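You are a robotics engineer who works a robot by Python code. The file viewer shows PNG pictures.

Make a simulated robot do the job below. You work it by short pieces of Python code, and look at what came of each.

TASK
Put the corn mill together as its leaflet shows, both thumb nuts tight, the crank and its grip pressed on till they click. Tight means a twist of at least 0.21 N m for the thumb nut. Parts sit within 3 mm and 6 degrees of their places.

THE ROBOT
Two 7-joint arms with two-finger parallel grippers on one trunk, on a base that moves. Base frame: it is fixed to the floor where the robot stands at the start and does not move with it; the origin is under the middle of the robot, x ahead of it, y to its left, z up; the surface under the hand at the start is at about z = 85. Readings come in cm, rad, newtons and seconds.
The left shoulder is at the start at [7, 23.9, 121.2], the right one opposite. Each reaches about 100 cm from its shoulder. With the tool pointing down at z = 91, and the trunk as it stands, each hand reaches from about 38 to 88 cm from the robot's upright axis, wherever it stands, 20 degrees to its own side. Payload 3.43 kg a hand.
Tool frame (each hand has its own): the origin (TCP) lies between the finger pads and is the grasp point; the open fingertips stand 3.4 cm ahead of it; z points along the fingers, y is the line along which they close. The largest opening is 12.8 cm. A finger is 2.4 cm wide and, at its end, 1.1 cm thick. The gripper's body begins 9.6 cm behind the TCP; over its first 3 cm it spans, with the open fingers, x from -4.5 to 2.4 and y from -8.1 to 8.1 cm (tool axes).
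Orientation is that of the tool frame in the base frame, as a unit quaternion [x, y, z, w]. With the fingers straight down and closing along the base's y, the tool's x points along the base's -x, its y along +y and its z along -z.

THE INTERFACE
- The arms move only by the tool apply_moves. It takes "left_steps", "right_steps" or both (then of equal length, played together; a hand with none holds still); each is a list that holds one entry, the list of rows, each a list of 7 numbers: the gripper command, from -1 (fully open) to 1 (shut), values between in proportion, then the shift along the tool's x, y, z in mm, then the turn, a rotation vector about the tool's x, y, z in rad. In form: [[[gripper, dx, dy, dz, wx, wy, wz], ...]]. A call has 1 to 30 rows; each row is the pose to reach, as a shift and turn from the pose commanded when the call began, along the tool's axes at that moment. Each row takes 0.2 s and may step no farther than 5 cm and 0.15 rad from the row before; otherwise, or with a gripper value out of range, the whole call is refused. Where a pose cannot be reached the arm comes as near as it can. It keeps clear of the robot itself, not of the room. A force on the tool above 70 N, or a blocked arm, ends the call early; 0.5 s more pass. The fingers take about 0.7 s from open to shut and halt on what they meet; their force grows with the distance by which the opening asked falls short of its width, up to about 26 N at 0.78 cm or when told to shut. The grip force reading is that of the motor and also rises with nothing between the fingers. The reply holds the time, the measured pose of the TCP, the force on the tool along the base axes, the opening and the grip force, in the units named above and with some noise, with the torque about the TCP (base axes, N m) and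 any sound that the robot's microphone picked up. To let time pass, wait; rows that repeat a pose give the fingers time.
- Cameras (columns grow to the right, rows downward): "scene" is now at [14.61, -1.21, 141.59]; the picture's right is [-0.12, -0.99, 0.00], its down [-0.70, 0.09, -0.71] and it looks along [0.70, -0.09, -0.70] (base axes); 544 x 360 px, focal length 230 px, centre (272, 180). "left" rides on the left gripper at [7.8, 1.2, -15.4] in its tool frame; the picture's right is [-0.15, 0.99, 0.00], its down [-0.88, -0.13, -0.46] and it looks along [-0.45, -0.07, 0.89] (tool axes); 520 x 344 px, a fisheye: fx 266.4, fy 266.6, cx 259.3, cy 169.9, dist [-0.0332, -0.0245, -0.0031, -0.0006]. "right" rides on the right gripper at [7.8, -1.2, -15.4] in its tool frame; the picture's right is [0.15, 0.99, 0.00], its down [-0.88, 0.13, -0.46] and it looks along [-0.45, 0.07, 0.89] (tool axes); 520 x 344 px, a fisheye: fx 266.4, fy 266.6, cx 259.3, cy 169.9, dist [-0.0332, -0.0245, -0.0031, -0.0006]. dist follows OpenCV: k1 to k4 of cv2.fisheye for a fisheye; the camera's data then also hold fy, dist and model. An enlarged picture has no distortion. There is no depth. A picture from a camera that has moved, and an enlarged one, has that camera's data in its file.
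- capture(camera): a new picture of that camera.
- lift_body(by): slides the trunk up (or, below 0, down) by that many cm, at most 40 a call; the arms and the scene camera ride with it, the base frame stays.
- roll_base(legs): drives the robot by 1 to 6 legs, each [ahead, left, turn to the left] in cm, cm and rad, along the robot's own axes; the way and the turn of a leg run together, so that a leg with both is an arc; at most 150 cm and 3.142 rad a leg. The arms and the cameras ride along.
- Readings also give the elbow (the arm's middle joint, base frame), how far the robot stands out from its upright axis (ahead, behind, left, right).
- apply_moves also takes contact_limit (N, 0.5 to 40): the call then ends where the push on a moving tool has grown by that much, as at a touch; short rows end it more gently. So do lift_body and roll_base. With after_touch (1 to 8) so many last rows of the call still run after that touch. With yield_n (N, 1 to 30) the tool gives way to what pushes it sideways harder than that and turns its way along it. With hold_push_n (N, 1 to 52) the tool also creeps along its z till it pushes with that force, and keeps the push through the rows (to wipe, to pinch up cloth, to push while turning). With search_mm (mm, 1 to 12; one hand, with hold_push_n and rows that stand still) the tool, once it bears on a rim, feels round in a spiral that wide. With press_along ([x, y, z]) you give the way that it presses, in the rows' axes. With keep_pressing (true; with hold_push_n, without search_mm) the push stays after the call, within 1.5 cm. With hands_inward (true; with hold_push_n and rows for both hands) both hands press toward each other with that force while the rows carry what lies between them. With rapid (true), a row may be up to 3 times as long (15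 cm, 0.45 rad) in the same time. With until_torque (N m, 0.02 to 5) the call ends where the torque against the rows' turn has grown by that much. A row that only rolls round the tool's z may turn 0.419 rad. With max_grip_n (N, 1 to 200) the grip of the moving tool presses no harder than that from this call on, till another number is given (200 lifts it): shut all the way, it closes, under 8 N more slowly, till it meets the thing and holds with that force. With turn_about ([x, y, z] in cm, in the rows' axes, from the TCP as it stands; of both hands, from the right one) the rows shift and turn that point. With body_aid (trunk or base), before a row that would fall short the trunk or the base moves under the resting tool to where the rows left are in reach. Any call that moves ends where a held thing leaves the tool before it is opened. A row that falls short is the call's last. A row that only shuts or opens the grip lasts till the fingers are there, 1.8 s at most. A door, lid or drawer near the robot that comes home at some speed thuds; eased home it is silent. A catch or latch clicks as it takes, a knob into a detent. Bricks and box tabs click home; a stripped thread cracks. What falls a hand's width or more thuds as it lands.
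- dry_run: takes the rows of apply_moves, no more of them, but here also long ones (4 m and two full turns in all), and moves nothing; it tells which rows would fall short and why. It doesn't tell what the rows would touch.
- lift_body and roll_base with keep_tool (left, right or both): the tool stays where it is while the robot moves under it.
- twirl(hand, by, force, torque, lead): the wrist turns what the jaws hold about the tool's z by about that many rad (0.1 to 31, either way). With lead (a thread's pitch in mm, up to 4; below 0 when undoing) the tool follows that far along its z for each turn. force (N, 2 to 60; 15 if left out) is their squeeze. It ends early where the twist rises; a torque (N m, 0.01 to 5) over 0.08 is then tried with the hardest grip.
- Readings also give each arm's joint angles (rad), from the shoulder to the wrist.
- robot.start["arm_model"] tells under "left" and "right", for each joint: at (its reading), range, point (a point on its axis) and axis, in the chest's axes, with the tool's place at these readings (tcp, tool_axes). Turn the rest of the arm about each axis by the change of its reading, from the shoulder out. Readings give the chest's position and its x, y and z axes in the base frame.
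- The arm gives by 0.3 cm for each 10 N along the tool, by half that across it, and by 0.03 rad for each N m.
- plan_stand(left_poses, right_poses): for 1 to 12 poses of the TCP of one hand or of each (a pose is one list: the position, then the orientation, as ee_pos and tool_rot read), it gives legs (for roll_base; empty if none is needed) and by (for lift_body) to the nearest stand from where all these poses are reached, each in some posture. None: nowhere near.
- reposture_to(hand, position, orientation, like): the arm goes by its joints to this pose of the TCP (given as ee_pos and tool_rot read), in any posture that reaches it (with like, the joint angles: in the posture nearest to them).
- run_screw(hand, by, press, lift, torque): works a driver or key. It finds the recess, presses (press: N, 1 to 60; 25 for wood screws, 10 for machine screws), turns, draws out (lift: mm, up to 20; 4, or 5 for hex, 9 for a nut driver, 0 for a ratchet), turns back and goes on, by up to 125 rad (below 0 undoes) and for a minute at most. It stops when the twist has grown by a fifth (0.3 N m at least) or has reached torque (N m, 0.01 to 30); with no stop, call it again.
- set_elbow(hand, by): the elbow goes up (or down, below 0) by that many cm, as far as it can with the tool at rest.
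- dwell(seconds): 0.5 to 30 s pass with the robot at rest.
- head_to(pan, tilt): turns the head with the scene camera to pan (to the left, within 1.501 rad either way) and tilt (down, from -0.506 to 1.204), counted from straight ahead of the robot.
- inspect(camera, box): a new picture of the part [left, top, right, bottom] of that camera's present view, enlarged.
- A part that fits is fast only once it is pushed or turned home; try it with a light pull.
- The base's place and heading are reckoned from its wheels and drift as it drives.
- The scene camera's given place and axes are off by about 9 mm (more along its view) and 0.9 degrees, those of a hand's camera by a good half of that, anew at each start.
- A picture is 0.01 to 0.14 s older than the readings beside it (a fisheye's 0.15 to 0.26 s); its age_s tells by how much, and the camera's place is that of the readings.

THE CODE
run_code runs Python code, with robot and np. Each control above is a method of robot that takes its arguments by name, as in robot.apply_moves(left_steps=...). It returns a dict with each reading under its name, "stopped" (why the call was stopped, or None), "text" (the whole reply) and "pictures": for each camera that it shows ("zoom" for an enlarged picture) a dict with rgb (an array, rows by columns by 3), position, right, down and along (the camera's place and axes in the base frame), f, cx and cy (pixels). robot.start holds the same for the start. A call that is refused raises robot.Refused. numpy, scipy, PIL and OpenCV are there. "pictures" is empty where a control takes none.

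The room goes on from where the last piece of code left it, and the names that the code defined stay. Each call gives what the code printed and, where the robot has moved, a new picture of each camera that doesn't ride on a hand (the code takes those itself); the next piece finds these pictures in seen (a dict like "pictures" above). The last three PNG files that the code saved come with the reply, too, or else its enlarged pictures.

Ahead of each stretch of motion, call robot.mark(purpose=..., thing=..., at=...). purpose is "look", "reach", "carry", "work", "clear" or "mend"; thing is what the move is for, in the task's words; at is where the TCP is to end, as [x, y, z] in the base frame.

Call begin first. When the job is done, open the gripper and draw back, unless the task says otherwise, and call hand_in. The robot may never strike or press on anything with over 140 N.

Request:
begin()

```text
The code runs in /workdir/runs/start0.
time_s: 0.0
left_ee_pos: [56.42, 12.56, 115.53]
left_tool_rot: [0.0, 1.0, 0.0, -0.001]
left_contact_force: [0.2, -0.6, -0.5]
left_torque: [0.02, 0.02, 0.04]
left_gripper_width: 12.8
left_gripper_force: 0.0
left_joint angles: [1.621, 0.487, -1.129, 1.792, 1.724, -2.011, 1.349]
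left_elbow: [45.97, 41.55, 124.56]
right_ee_pos: [46.68, -23.47, 116.77]
right_tool_rot: [0.0, 1.0, 0.0, -0.001]
right_contact_force: [-0.9, 0.1, 0.3]
right_torque: [0.03, 0.02, 0.01]
right_gripper_width: 12.8
right_gripper_force: 0.0
right_joint angles: [1.648, 0.798, -1.063, 2.126, -1.206, 2.009, -1.717]
right_elbow: [38.87, -52.74, 125.07]
trunk travel left (down, up): [-69.2, 24.8]
robot x, y, heading: [-0.34, -0.14, 0.003]
stands out: [61.2, 29.9, 49.2, 60.8]
chest position: [0.53, -0.04, 121.14]
chest axes: [[1.0, 0.0, -0.0042], [0.0, 1.0, 0.0005], [0.0042, -0.0005, 1.0]]
head pan, tilt: [-0.126, 0.777]
at 0 s; pictures: scene
```

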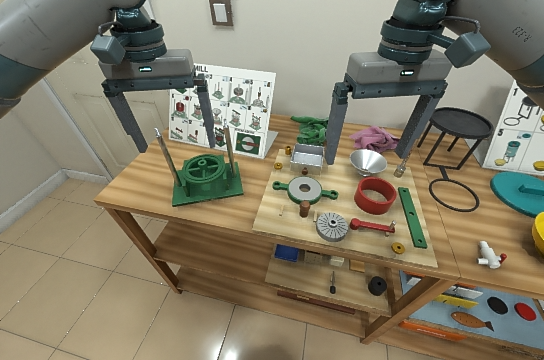

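```python
from PIL import Image
def save(p,name,scale=1):
    im=Image.fromarray(p['rgb'])
    if scale!=1: im=im.resize((int(im.width*scale),int(im.height*scale)),Image.LANCZOS)
    im.save(name)
r=robot.inspect(camera='scene',box=[160,55,285,165]); z=r['pictures']['zoom']; print(z['rgb'].shape,{k:v for k,v in z.items() if k!='rgb'}); save(z,'a.png')
r=robot.inspect(camera='scene',box=[255,130,445,270]); z=r['pictures']['zoom']; save(z,'b.png')
r=robot.inspect(camera='scene',box=[140,115,260,215]); z=r['pictures']['zoom']; save(z,'c.png')
print(r['text'])
print(robot.start.keys())
```

```text
(360, 544, 3) {'position': array([ 14.61,  -1.21, 141.59]), 'right': array([-0.125 , -0.9922,  0.    ]), 'down': array([-0.6986,  0.088 , -0.71  ]), 'along': array([ 0.7045, -0.0888, -0.7042]), 'f': 753.4, 'cx': 434.0, 'cy': 409.1, 'age_s': 0.054}
3.60 times; it has an f, cx and cy of its own
dict_keys(['stopped', 'text', 'time_s', 'left_ee_pos', 'left_tool_rot', 'left_contact_force', 'left_torque', 'left_gripper_width', 'left_gripper_force', 'left_joint angles', 'left_elbow', 'right_ee_pos', 'right_tool_rot', 'right_contact_force', 'right_torque', 'right_gripper_width', 'right_gripper_force', 'right_joint angles', 'right_elbow', 'trunk travel left (down, up)', 'robot x, y, heading', 'stands out', 'chest position', 'chest axes', 'head pan, tilt', 'pictures', 'arm_model'])
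at 0 s; pictures: a.png, b.png, c.png
```

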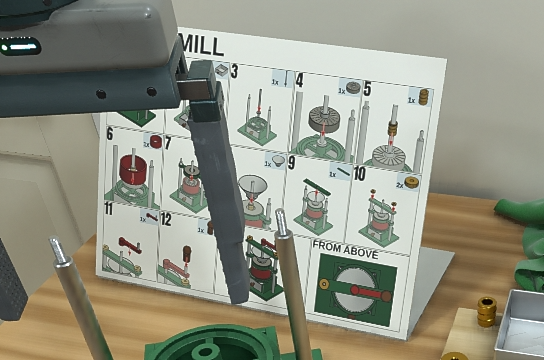

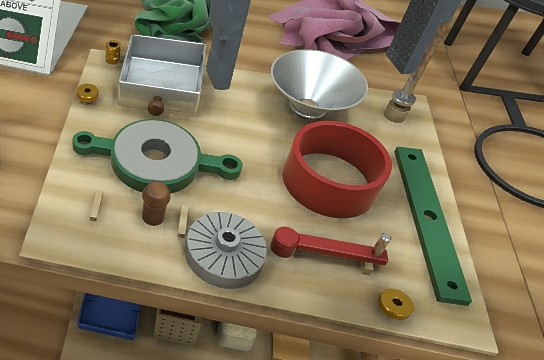

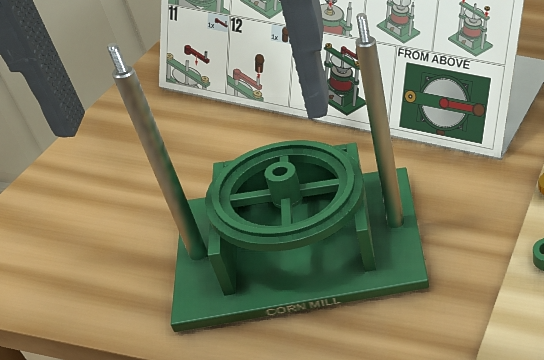

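```python
L=robot.capture(camera='left')['pictures']['left']; save(L,'a.png',2)
R=robot.capture(camera='right')['pictures']['right']; save(R,'b.png',2)
S=robot.capture(camera='scene')['pictures']['scene']; save(S,'c.png',2)
print({k:v for k,v in L.items() if k!='rgb'})
print({k:v for k,v in R.items() if k!='rgb'})
print(robot.start['arm_model'])
```

```text
{'position': array([ 48.5 ,  13.7 , 130.82]), 'right': array([1.468e-01, 9.892e-01, 4.000e-04]), 'down': array([ 0.8811, -0.1309,  0.4545]), 'along': array([ 0.4497, -0.0664, -0.8907]), 'f': 266.4, 'cx': 259.3, 'cy': 169.9, 'fy': 266.6, 'dist': array([-0.0332, -0.0245, -0.0031, -0.0006]), 'model': 'fisheye', 'age_s': 0.191}
{'position': array([ 38.99, -24.66, 132.09]), 'right': array([-0.1488,  0.9889,  0.    ]), 'down': array([0.8807, 0.1325, 0.4548]), 'along': array([ 0.4497,  0.0677, -0.8906]), 'f': 266.4, 'cx': 259.3, 'cy': 169.9, 'fy': 266.6, 'dist': array([-0.0332, -0.0245, -0.0031, -0.0006]), 'model': 'fisheye', 'age_s': 0.204}
{'left': {'at': [1.62071, 0.48695, -1.12975, 1.7928, 1.72508, -2.01097, 1.34949], 'range': [[-1.15192, 2.96706], [-0.40143, 2.56563], [-2.56563, 2.56563], [0.03491, 2.51327], [-2.86234, 2.86234], [-2.00713, 2.00713], [-3.00197, 3.00197]], 'point': [[6.49, 16.39, 0.06], [6.49, 24.01, 0.05], [17.83, 30.02, 0.66], [45.6, 41.44, 3.56], [50.8, 32.85, 8.64], [55.27, 12.66, 18.44], [55.31, 12.65, 12.94]], 'axis': [[0.0, -1.0, 0.0005], [-0.0541, 0.0005, 0.9985], [-0.8825, -0.4679, -0.0476], [0.2484, -0.3777, -0.892], [-0.1953, 0.8824, -0.428], [-0.9757, -0.2191, -0.0066], [-0.007, 0.0007, 1.0]], 'slides': [False, False, False, False, False, False, False], 'tcp': [55.43, 12.64, -5.16], 'tool_axes': [[-1.0, 0.0004, -0.007], [0.0004, 1.0, -0.0007], [0.007, -0.0007, -1.0]]}, 'right': {'at': [1.64742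, 0.79692, -1.06325, 2.12529, -1.2062, 2.00887, -1.71793], 'range': [[-1.15192, 2.96706], [-0.40143, 2.56563], [-2.56563, 2.56563], [0.03491, 2.51327], [-2.86234, 2.86234], [-2.00713, 2.00713], [-3.00197, 3.00197]], 'point': [[6.49, -16.27, 0.07], [6.49, -23.88, 0.08], [15.44, -33.07, 0.81], [38.24, -52.53, 4.25], [42.57, -43.81, 9.9], [45.54, -23.3, 19.62], [45.58, -23.3, 14.12]], 'axis': [[0.0, -1.0, 0.0005], [0.0807, -0.0005, -0.9967], [0.6966, -0.7152, 0.0568], [-0.417, -0.3393, 0.8432], [0.1296, 0.8961, 0.4246], [-0.9892, 0.1465, -0.0073], [0.0073, -0.0006, -1.0]], 'slides': [False, False, False, False, False, False, False], 'tcp': [45.71, -23.31, -3.98], 'tool_axes': [[-1.0, -0.0002, -0.0073], [-0.0002, 1.0, -0.0006], [0.0073, -0.0006, -1.0]]}}
at 0 s; pictures: a.png, b.png, c.png
```

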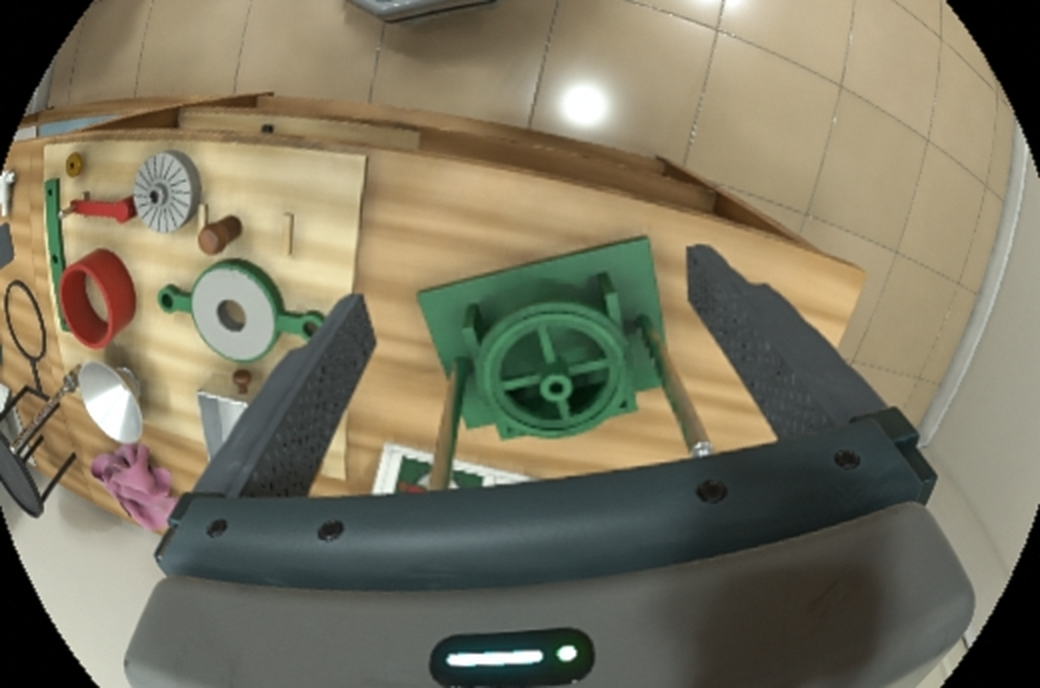

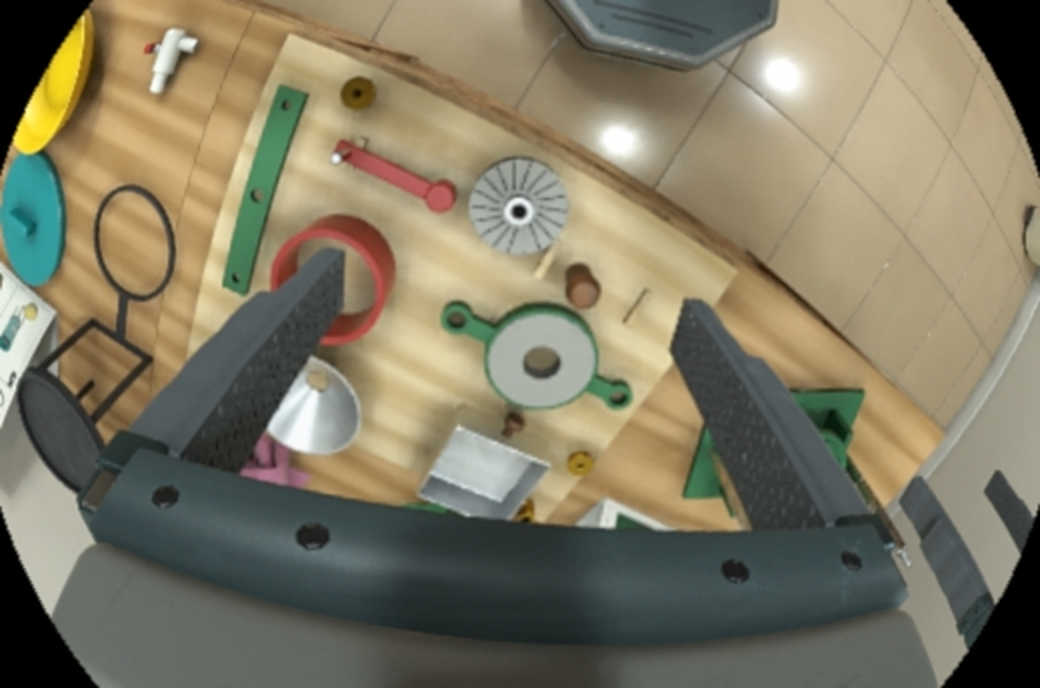

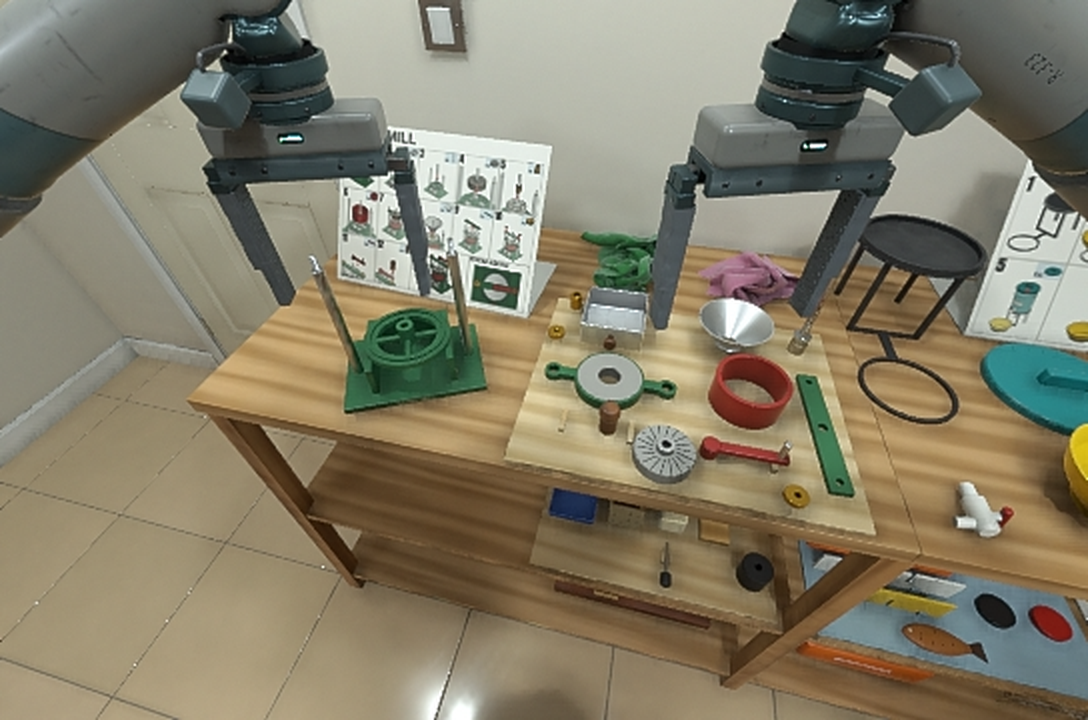

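```python
def zoom(cam,box,name=None,scale=2):
    z=robot.inspect(camera=cam,box=[float(b) for b in box])['pictures']['zoom']
    if name: save(z,name,scale)
    return z
zoom('scene',[210,68,276,112],'a.png')
zoom('scene',[200,98,272,138],'b.png')
zoom('scene',[162,92,228,150],'c.png')
```

```text
at 0 s; pictures: a.png, b.png, c.png
```

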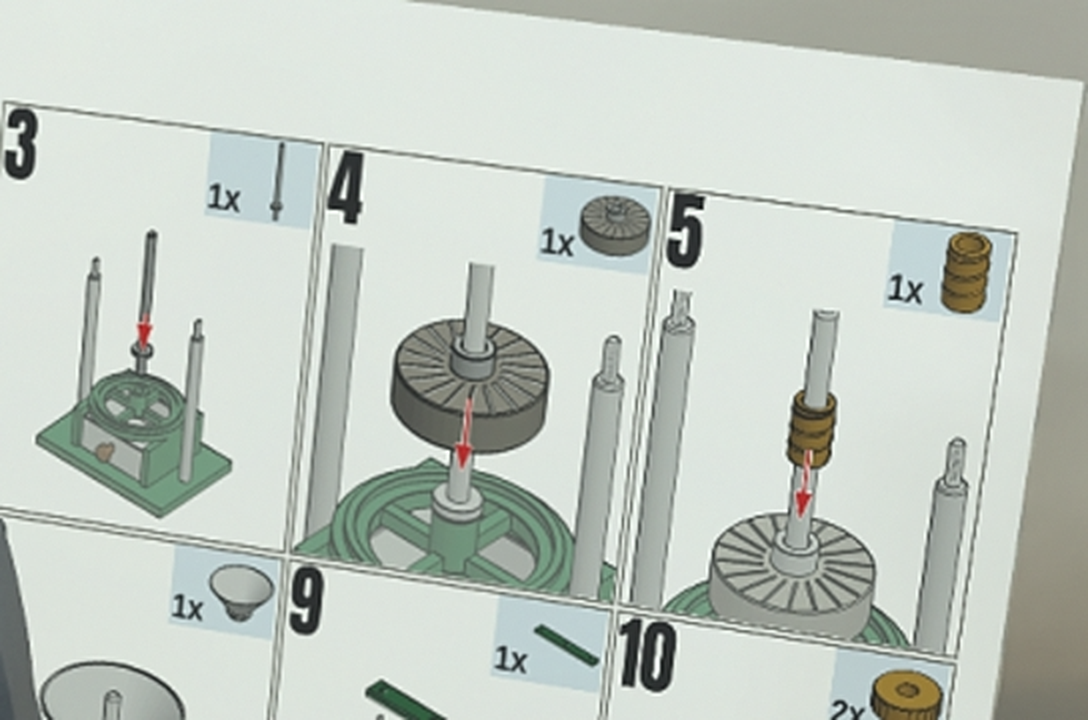

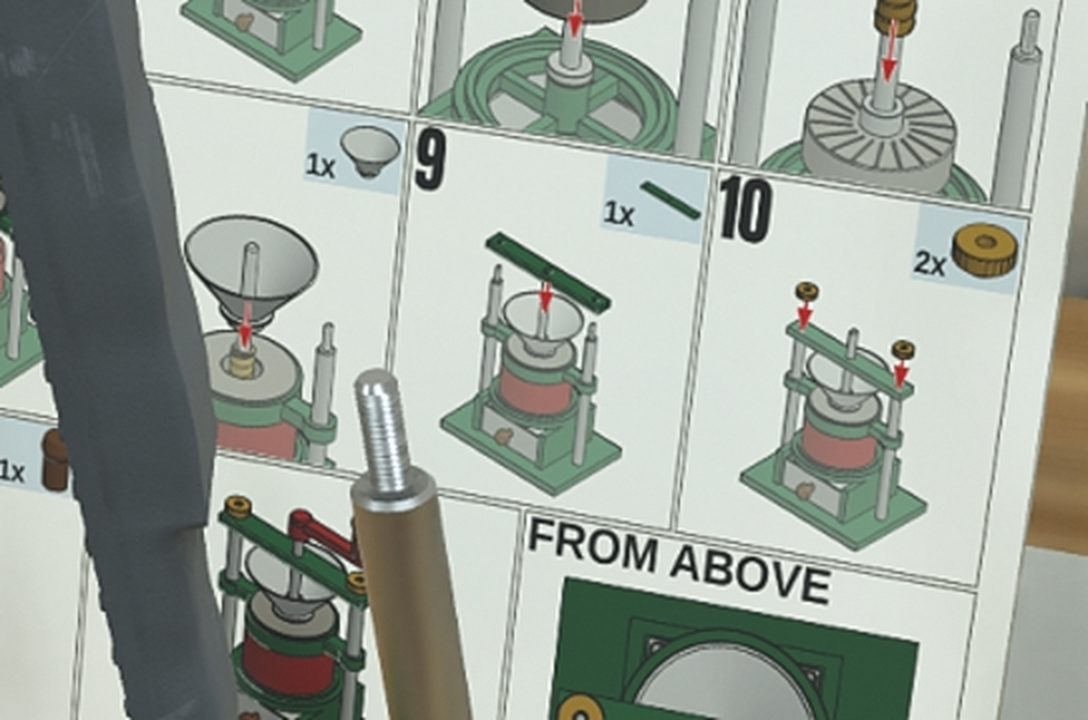

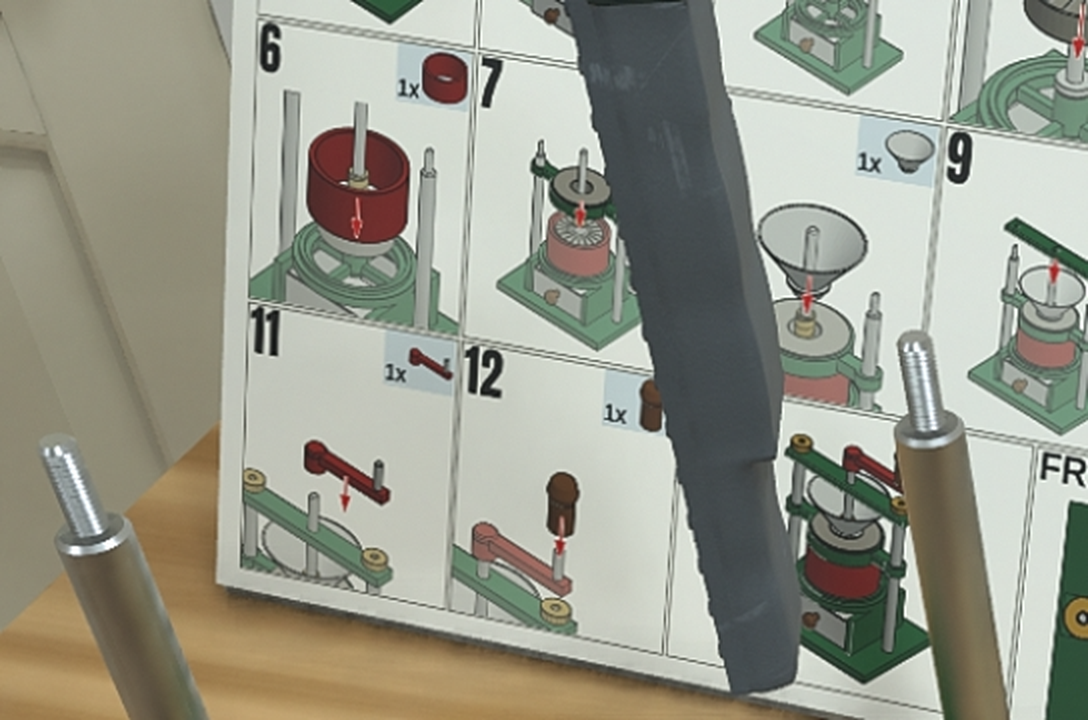

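```python
zoom('scene',[265,138,335,184],'a.png')
zoom('scene',[345,135,425,190],'b.png')
zoom('scene',[310,200,410,260],'c.png')
```

```text
at 0 s; pictures: a.png, b.png, c.png
```

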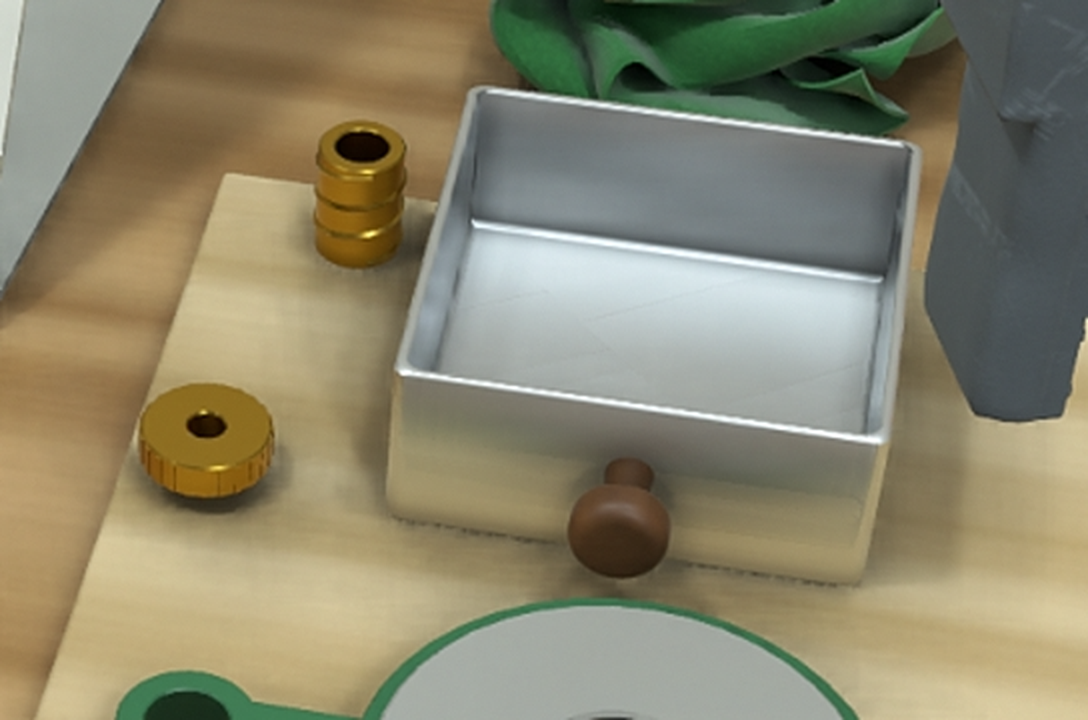

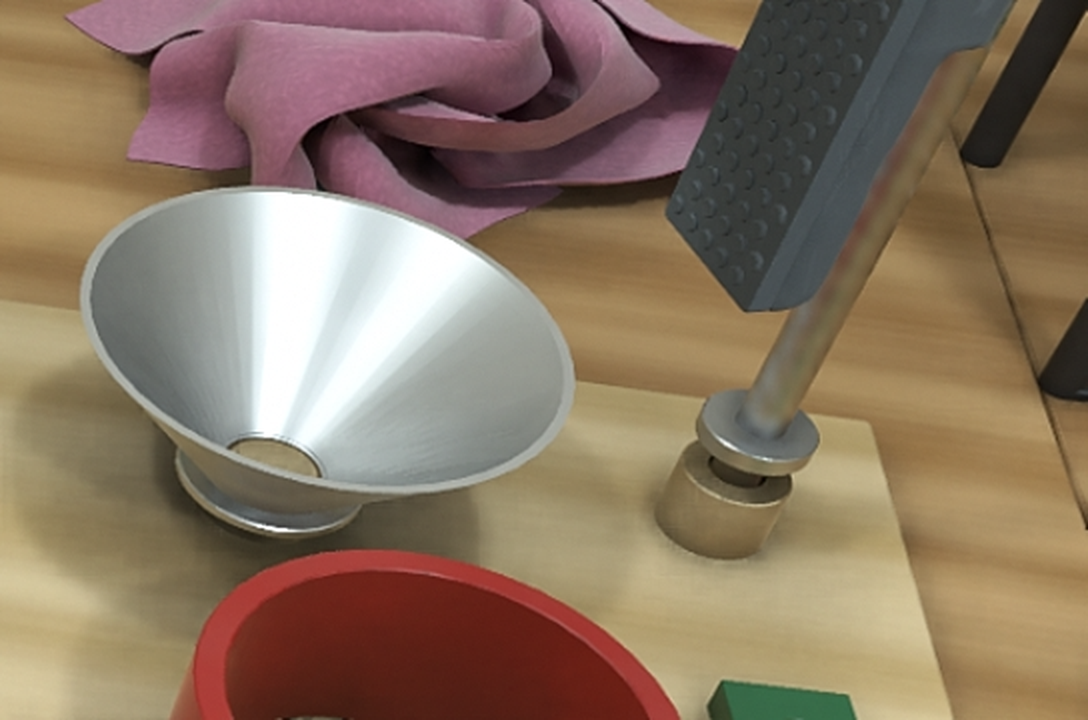

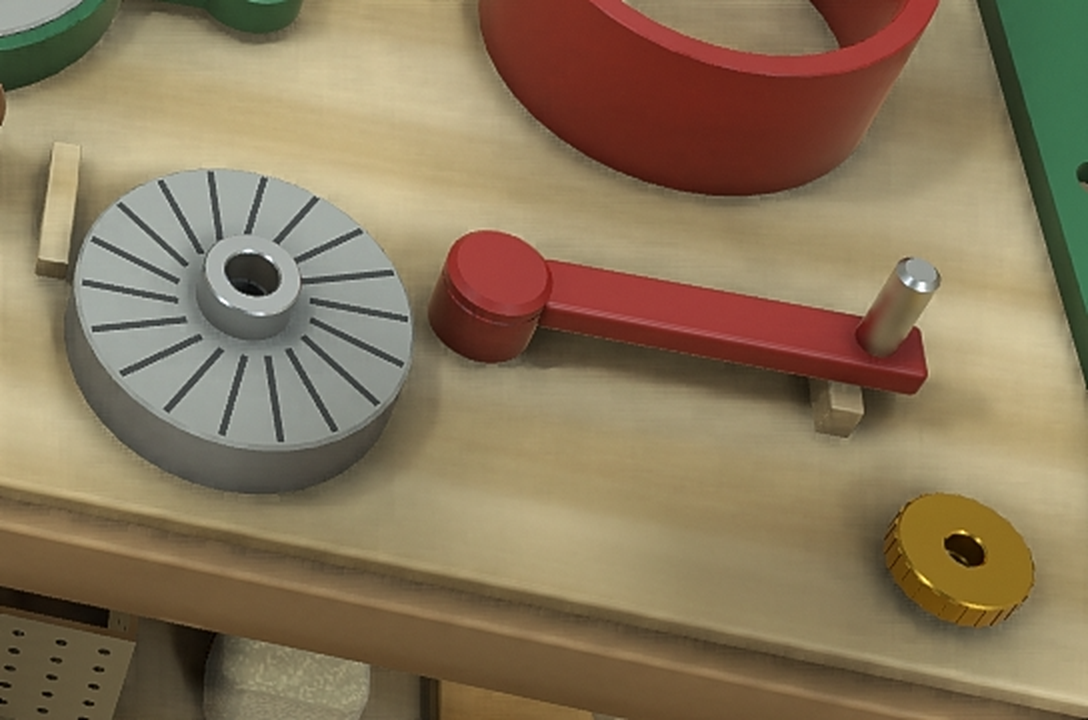

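```python
zoom('right',[215,65,315,135],'a.png')
zoom('right',[150,30,250,110],'b.png')
zoom('right',[200,130,330,265],'c.png')
```

```text
at 0 s; pictures: a.png, b.png, c.png
```

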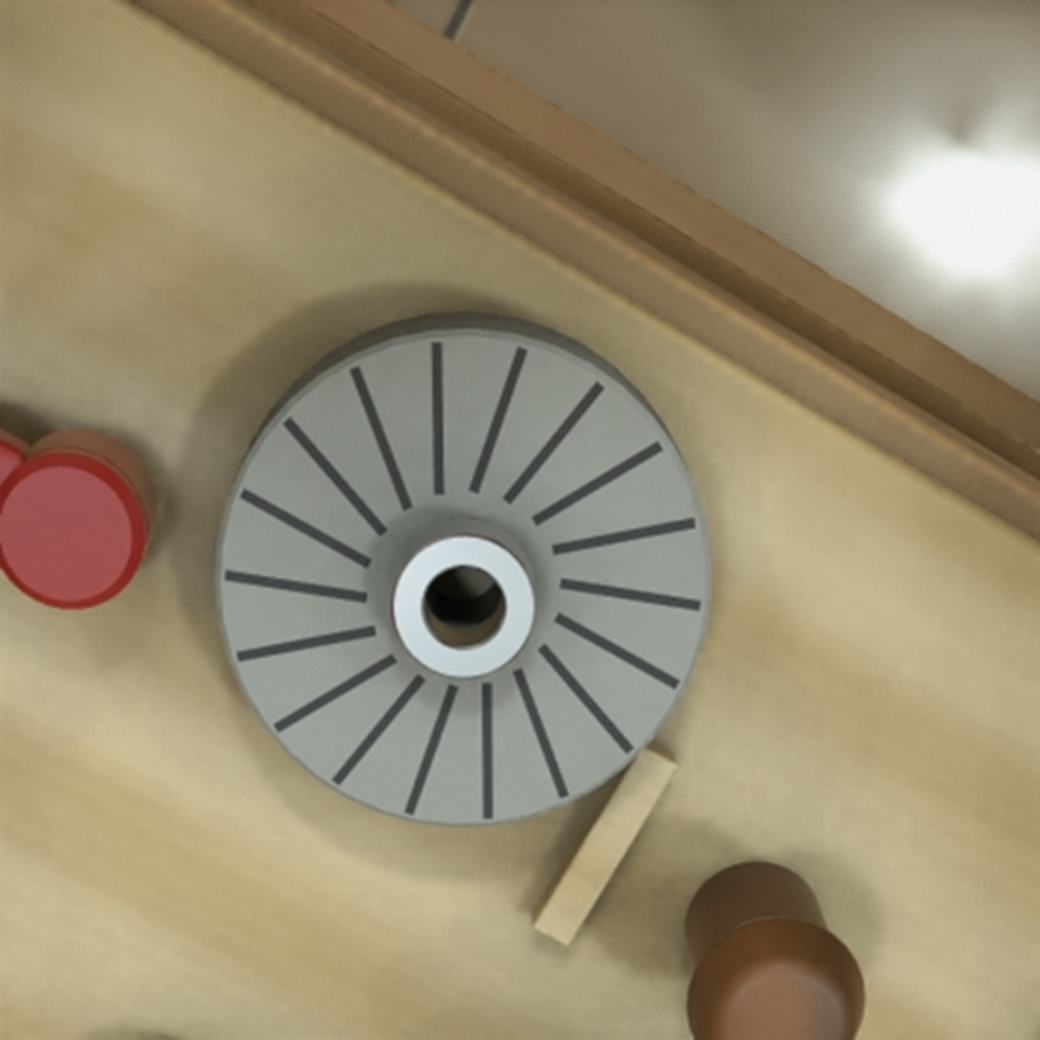

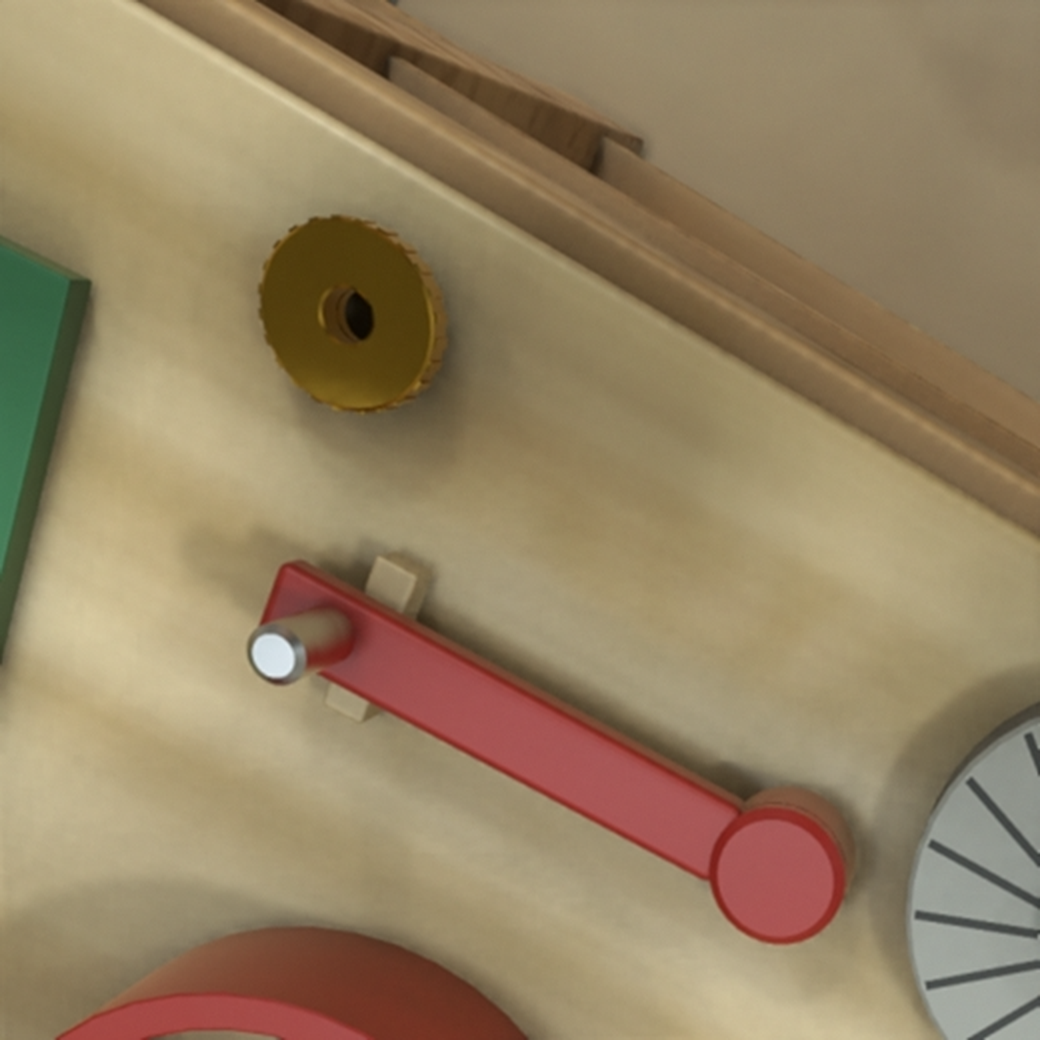

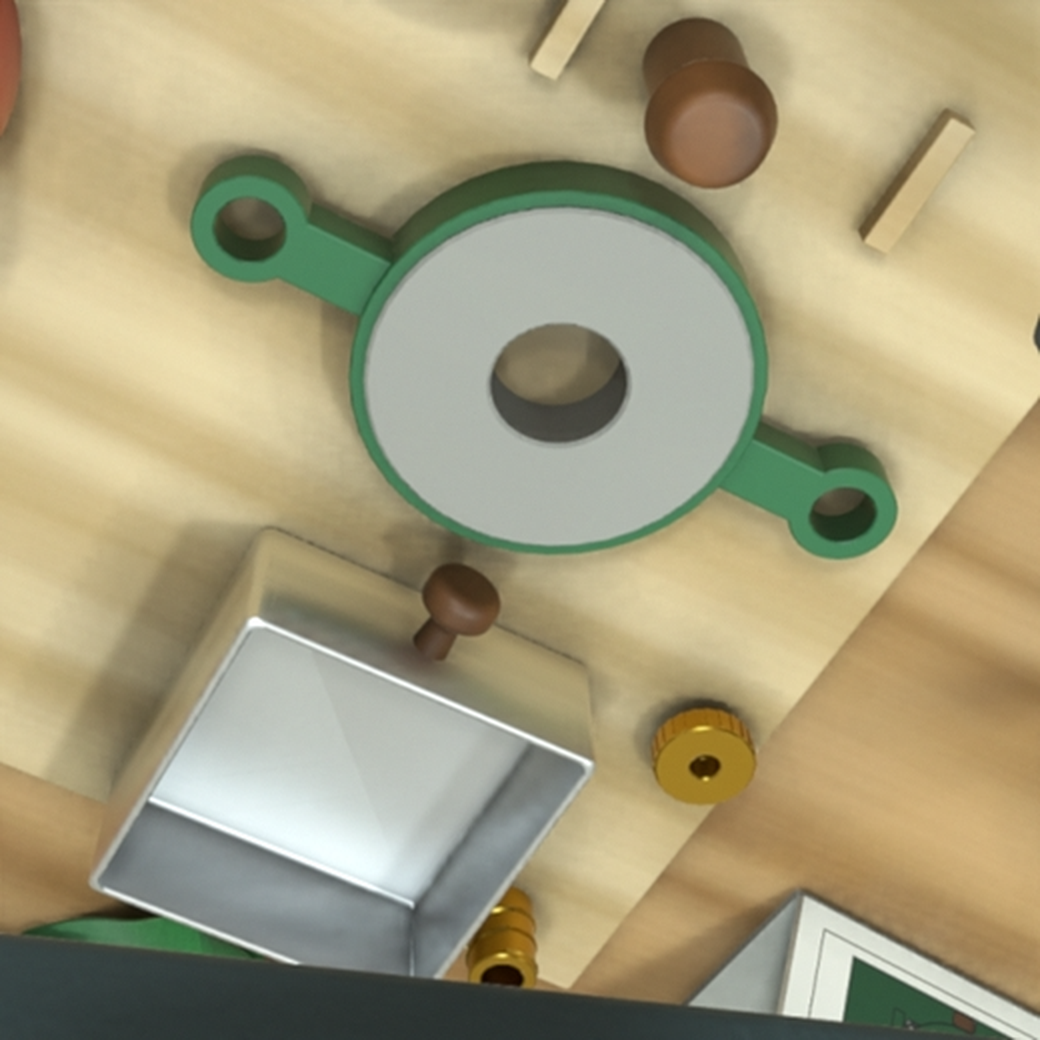

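```python
import cv2, pickle
from scipy.spatial.transform import Rotation as Rot
from scipy.optimize import least_squares
from PIL import ImageDraw
np.set_printoptions(precision=3,suppress=True,linewidth=160)
ST=dict(robot.start)   # last state
PICS={}
def upd(r):
    for k,v in r.items():
        if k not in('pictures',): ST[k]=v
    return r
def shot(key,cam,box=None,name=None,scale=2):
    if box is None:
        r=robot.capture(camera=cam); p=r['pictures'][cam]
    else:
        r=robot.inspect(camera=cam,box=[float(b) for b in box]); p=r['pictures']['zoom']
    p=dict(p); p['cam']=cam; p['st']={k:ST[k] for k in ST if k!='pictures' and k!='arm_model'}
    p['key']=key
    PICS[key]=p
    if name: save(p,name,scale)
    return p
p=shot('L0_base','left',[195,105,365,240],'a.png')
print({k:v for k,v in p.items() if k not in('rgb','st')})
r=robot.capture(camera='left'); print(r.keys(), r['text'])
shot('L0_ring','left',[235,145,325,225],'b.png')
shot('S0_base','scene',[165,150,250,210],'c.png')
```

```text
{'position': array([ 48.5 ,  13.7 , 130.82]), 'right': array([0.147, 0.989, 0.   ]), 'down': array([ 0.881, -0.131,  0.455]), 'along': array([ 0.45 , -0.066, -0.891]), 'f': 756.4, 'cx': 191.4, 'cy': 251.3, 'age_s': 0.191, 'cam': 'left', 'key': 'L0_base'}
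dict_keys(['stopped', 'text', 'taken', 'pictures']) taken
at 0 s; pictures: a.png, b.png, c.png
```

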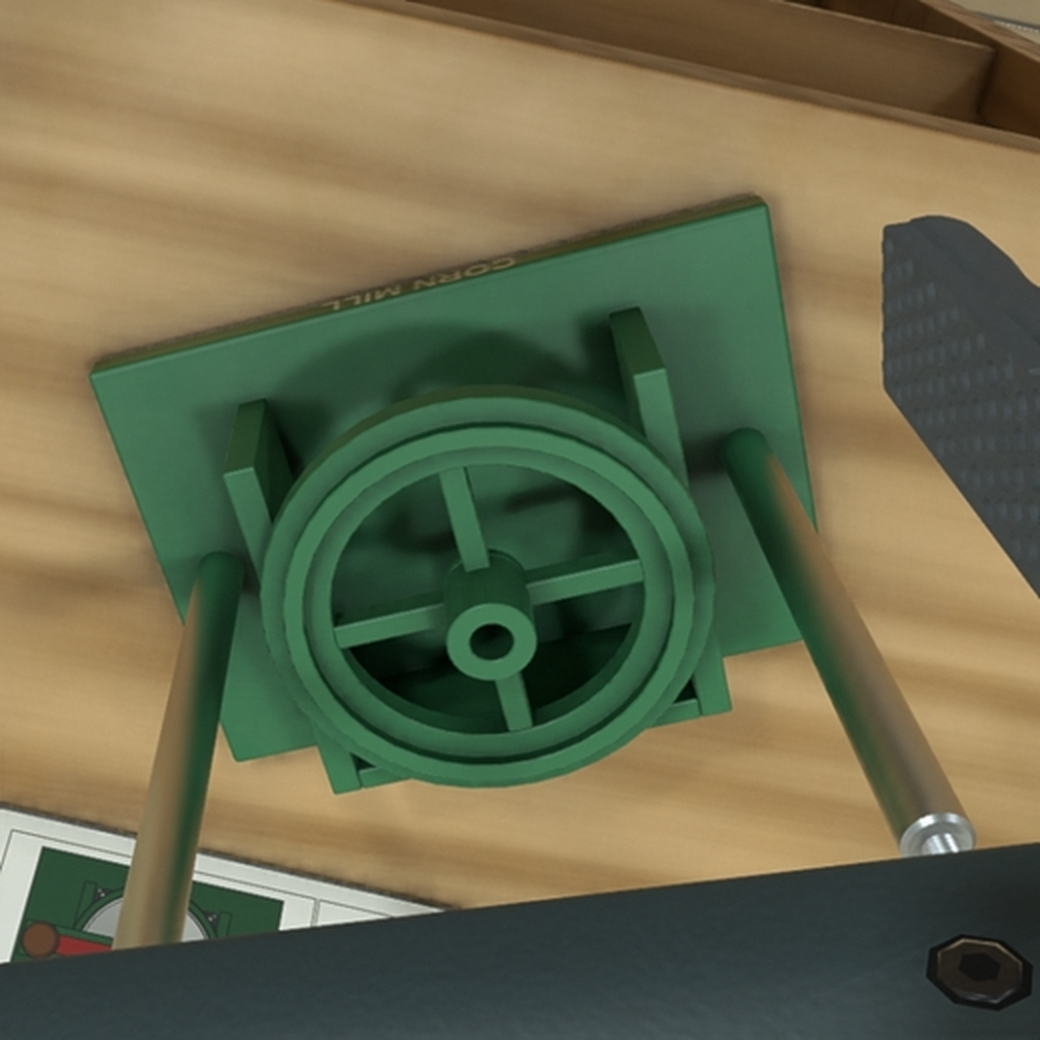

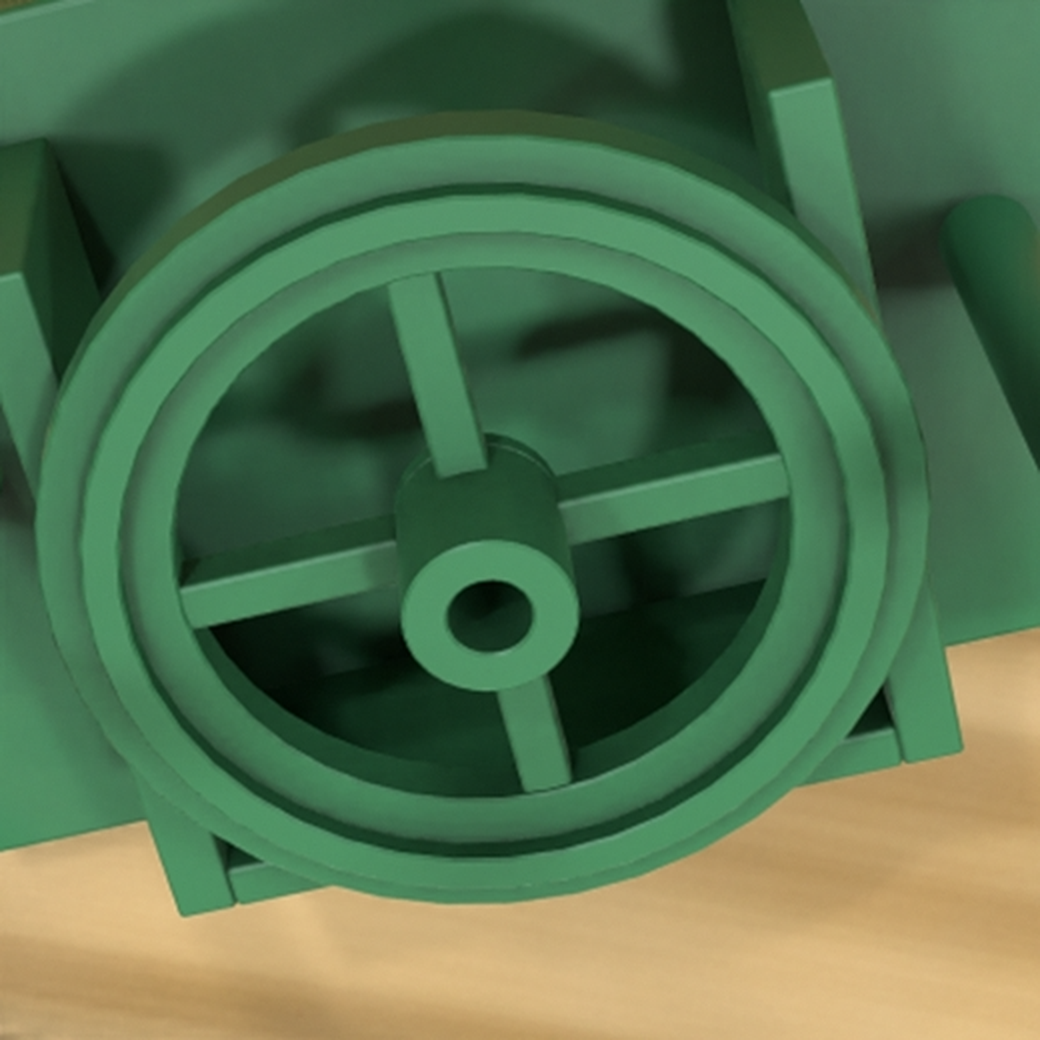

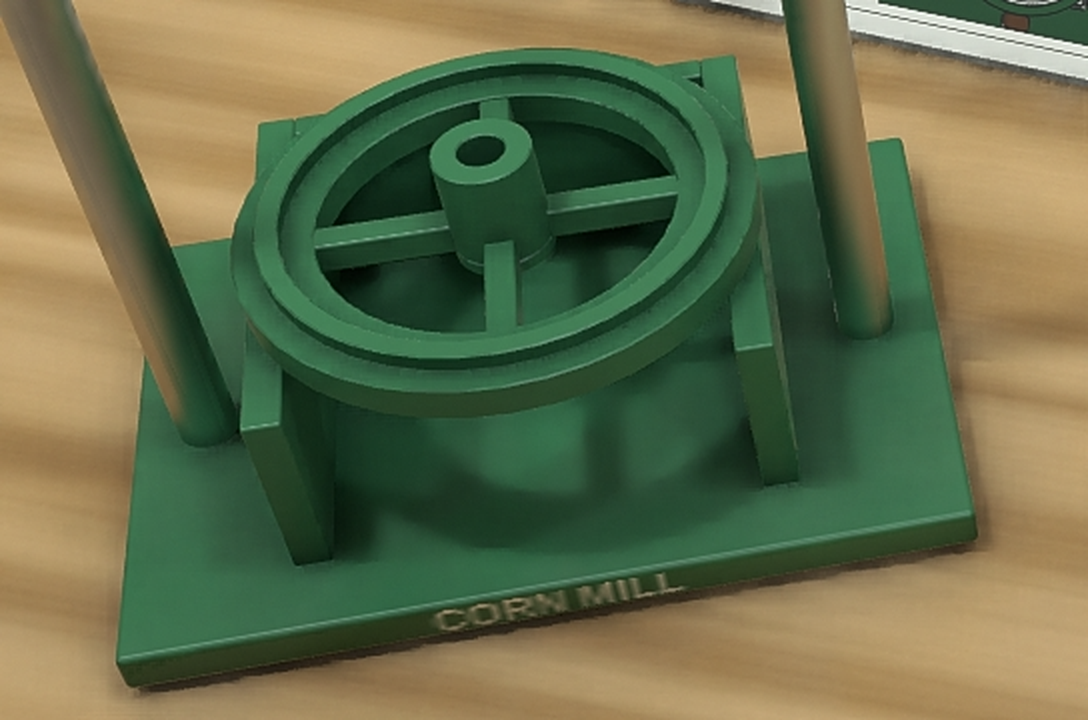

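```python
shot('R0_fing','right',[130,95,400,250],'a.png')
shot('L0_fing','left',[130,95,400,250],'b.png')
shot('L0_board','left',[60,65,190,200],'c.png')
```

```text
at 0 s; pictures: a.png, b.png, c.png
```

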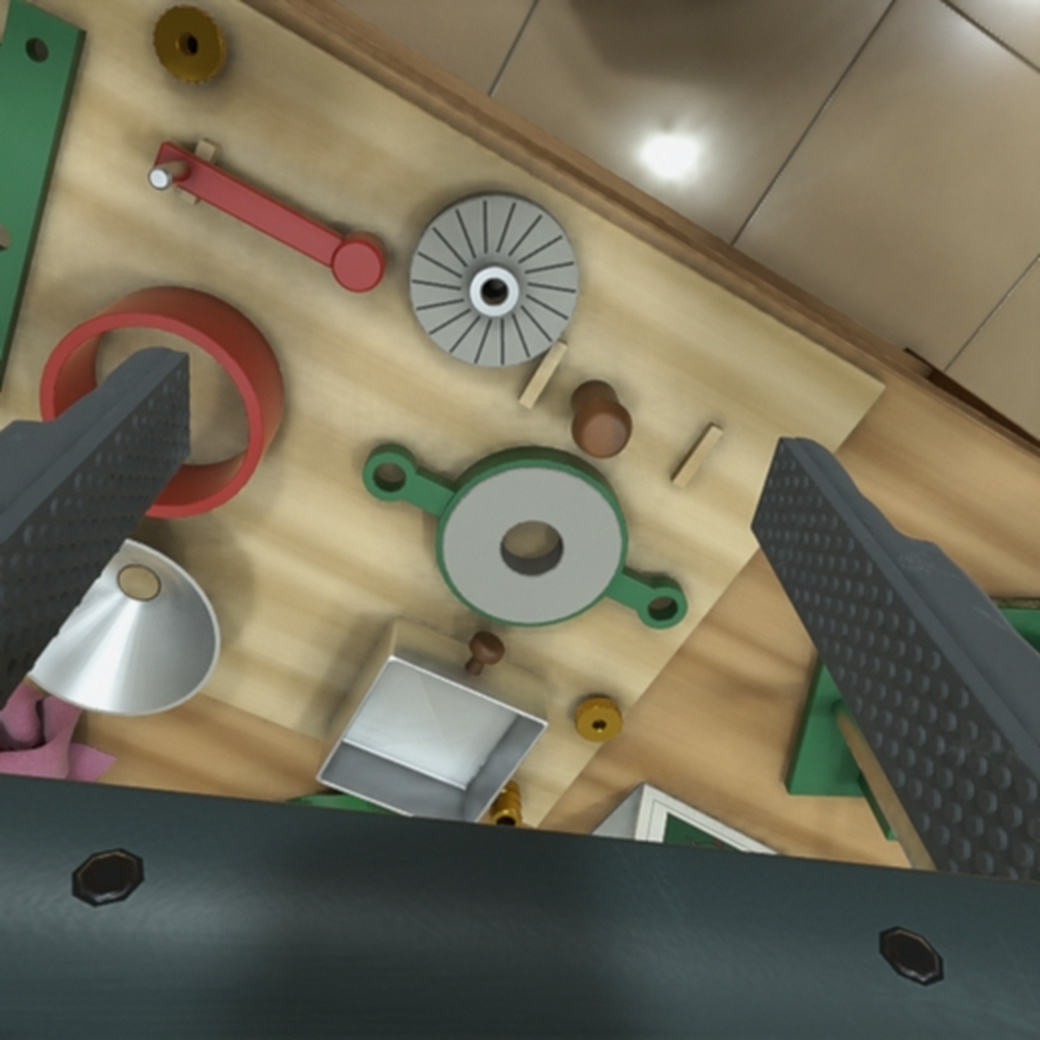

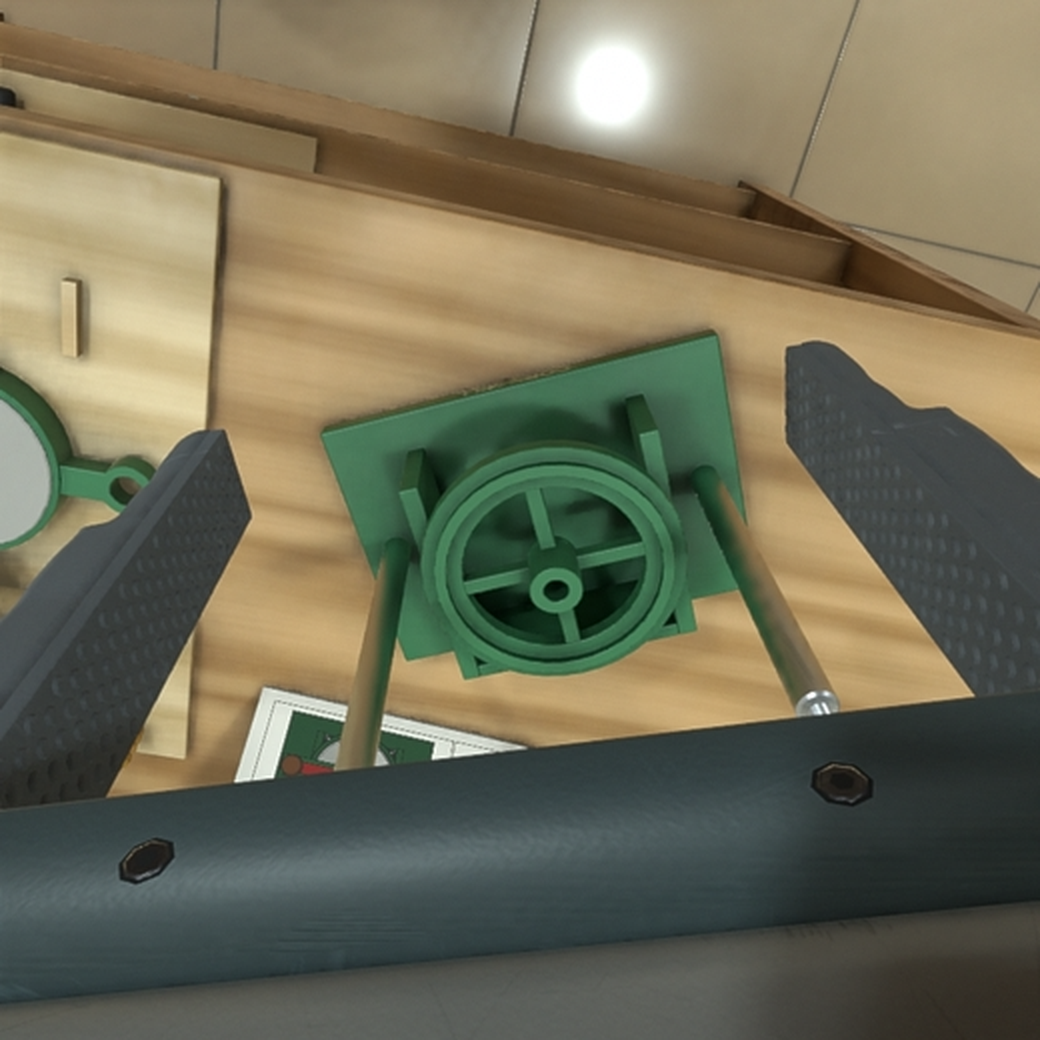

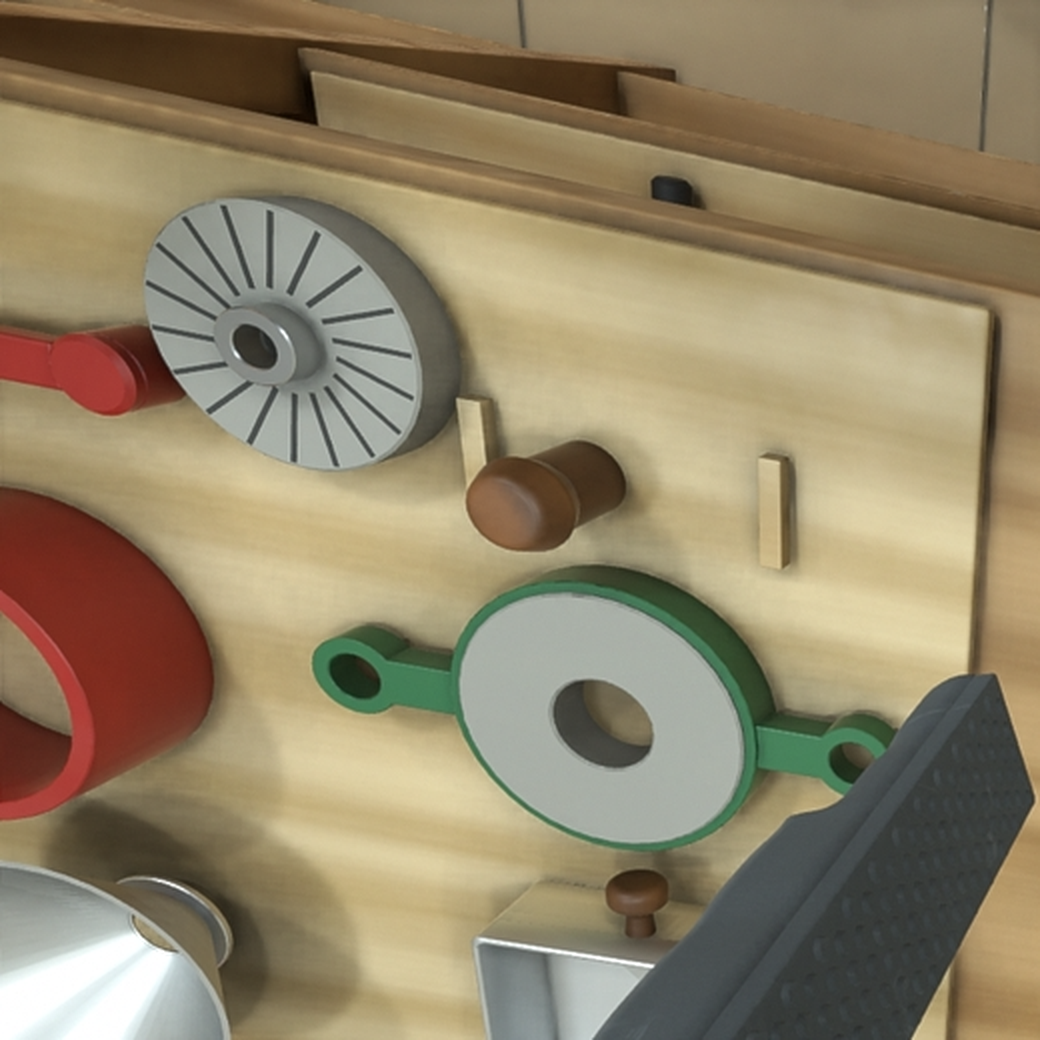

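```python
shot('S0_up','scene',[262,165,352,245],'a.png')
shot('S0_posts','scene',[128,110,240,165],'b.png')
shot('S0_right','scene',[345,170,445,270],'c.png')
```

```text
at 0 s; pictures: a.png, b.png, c.png
```

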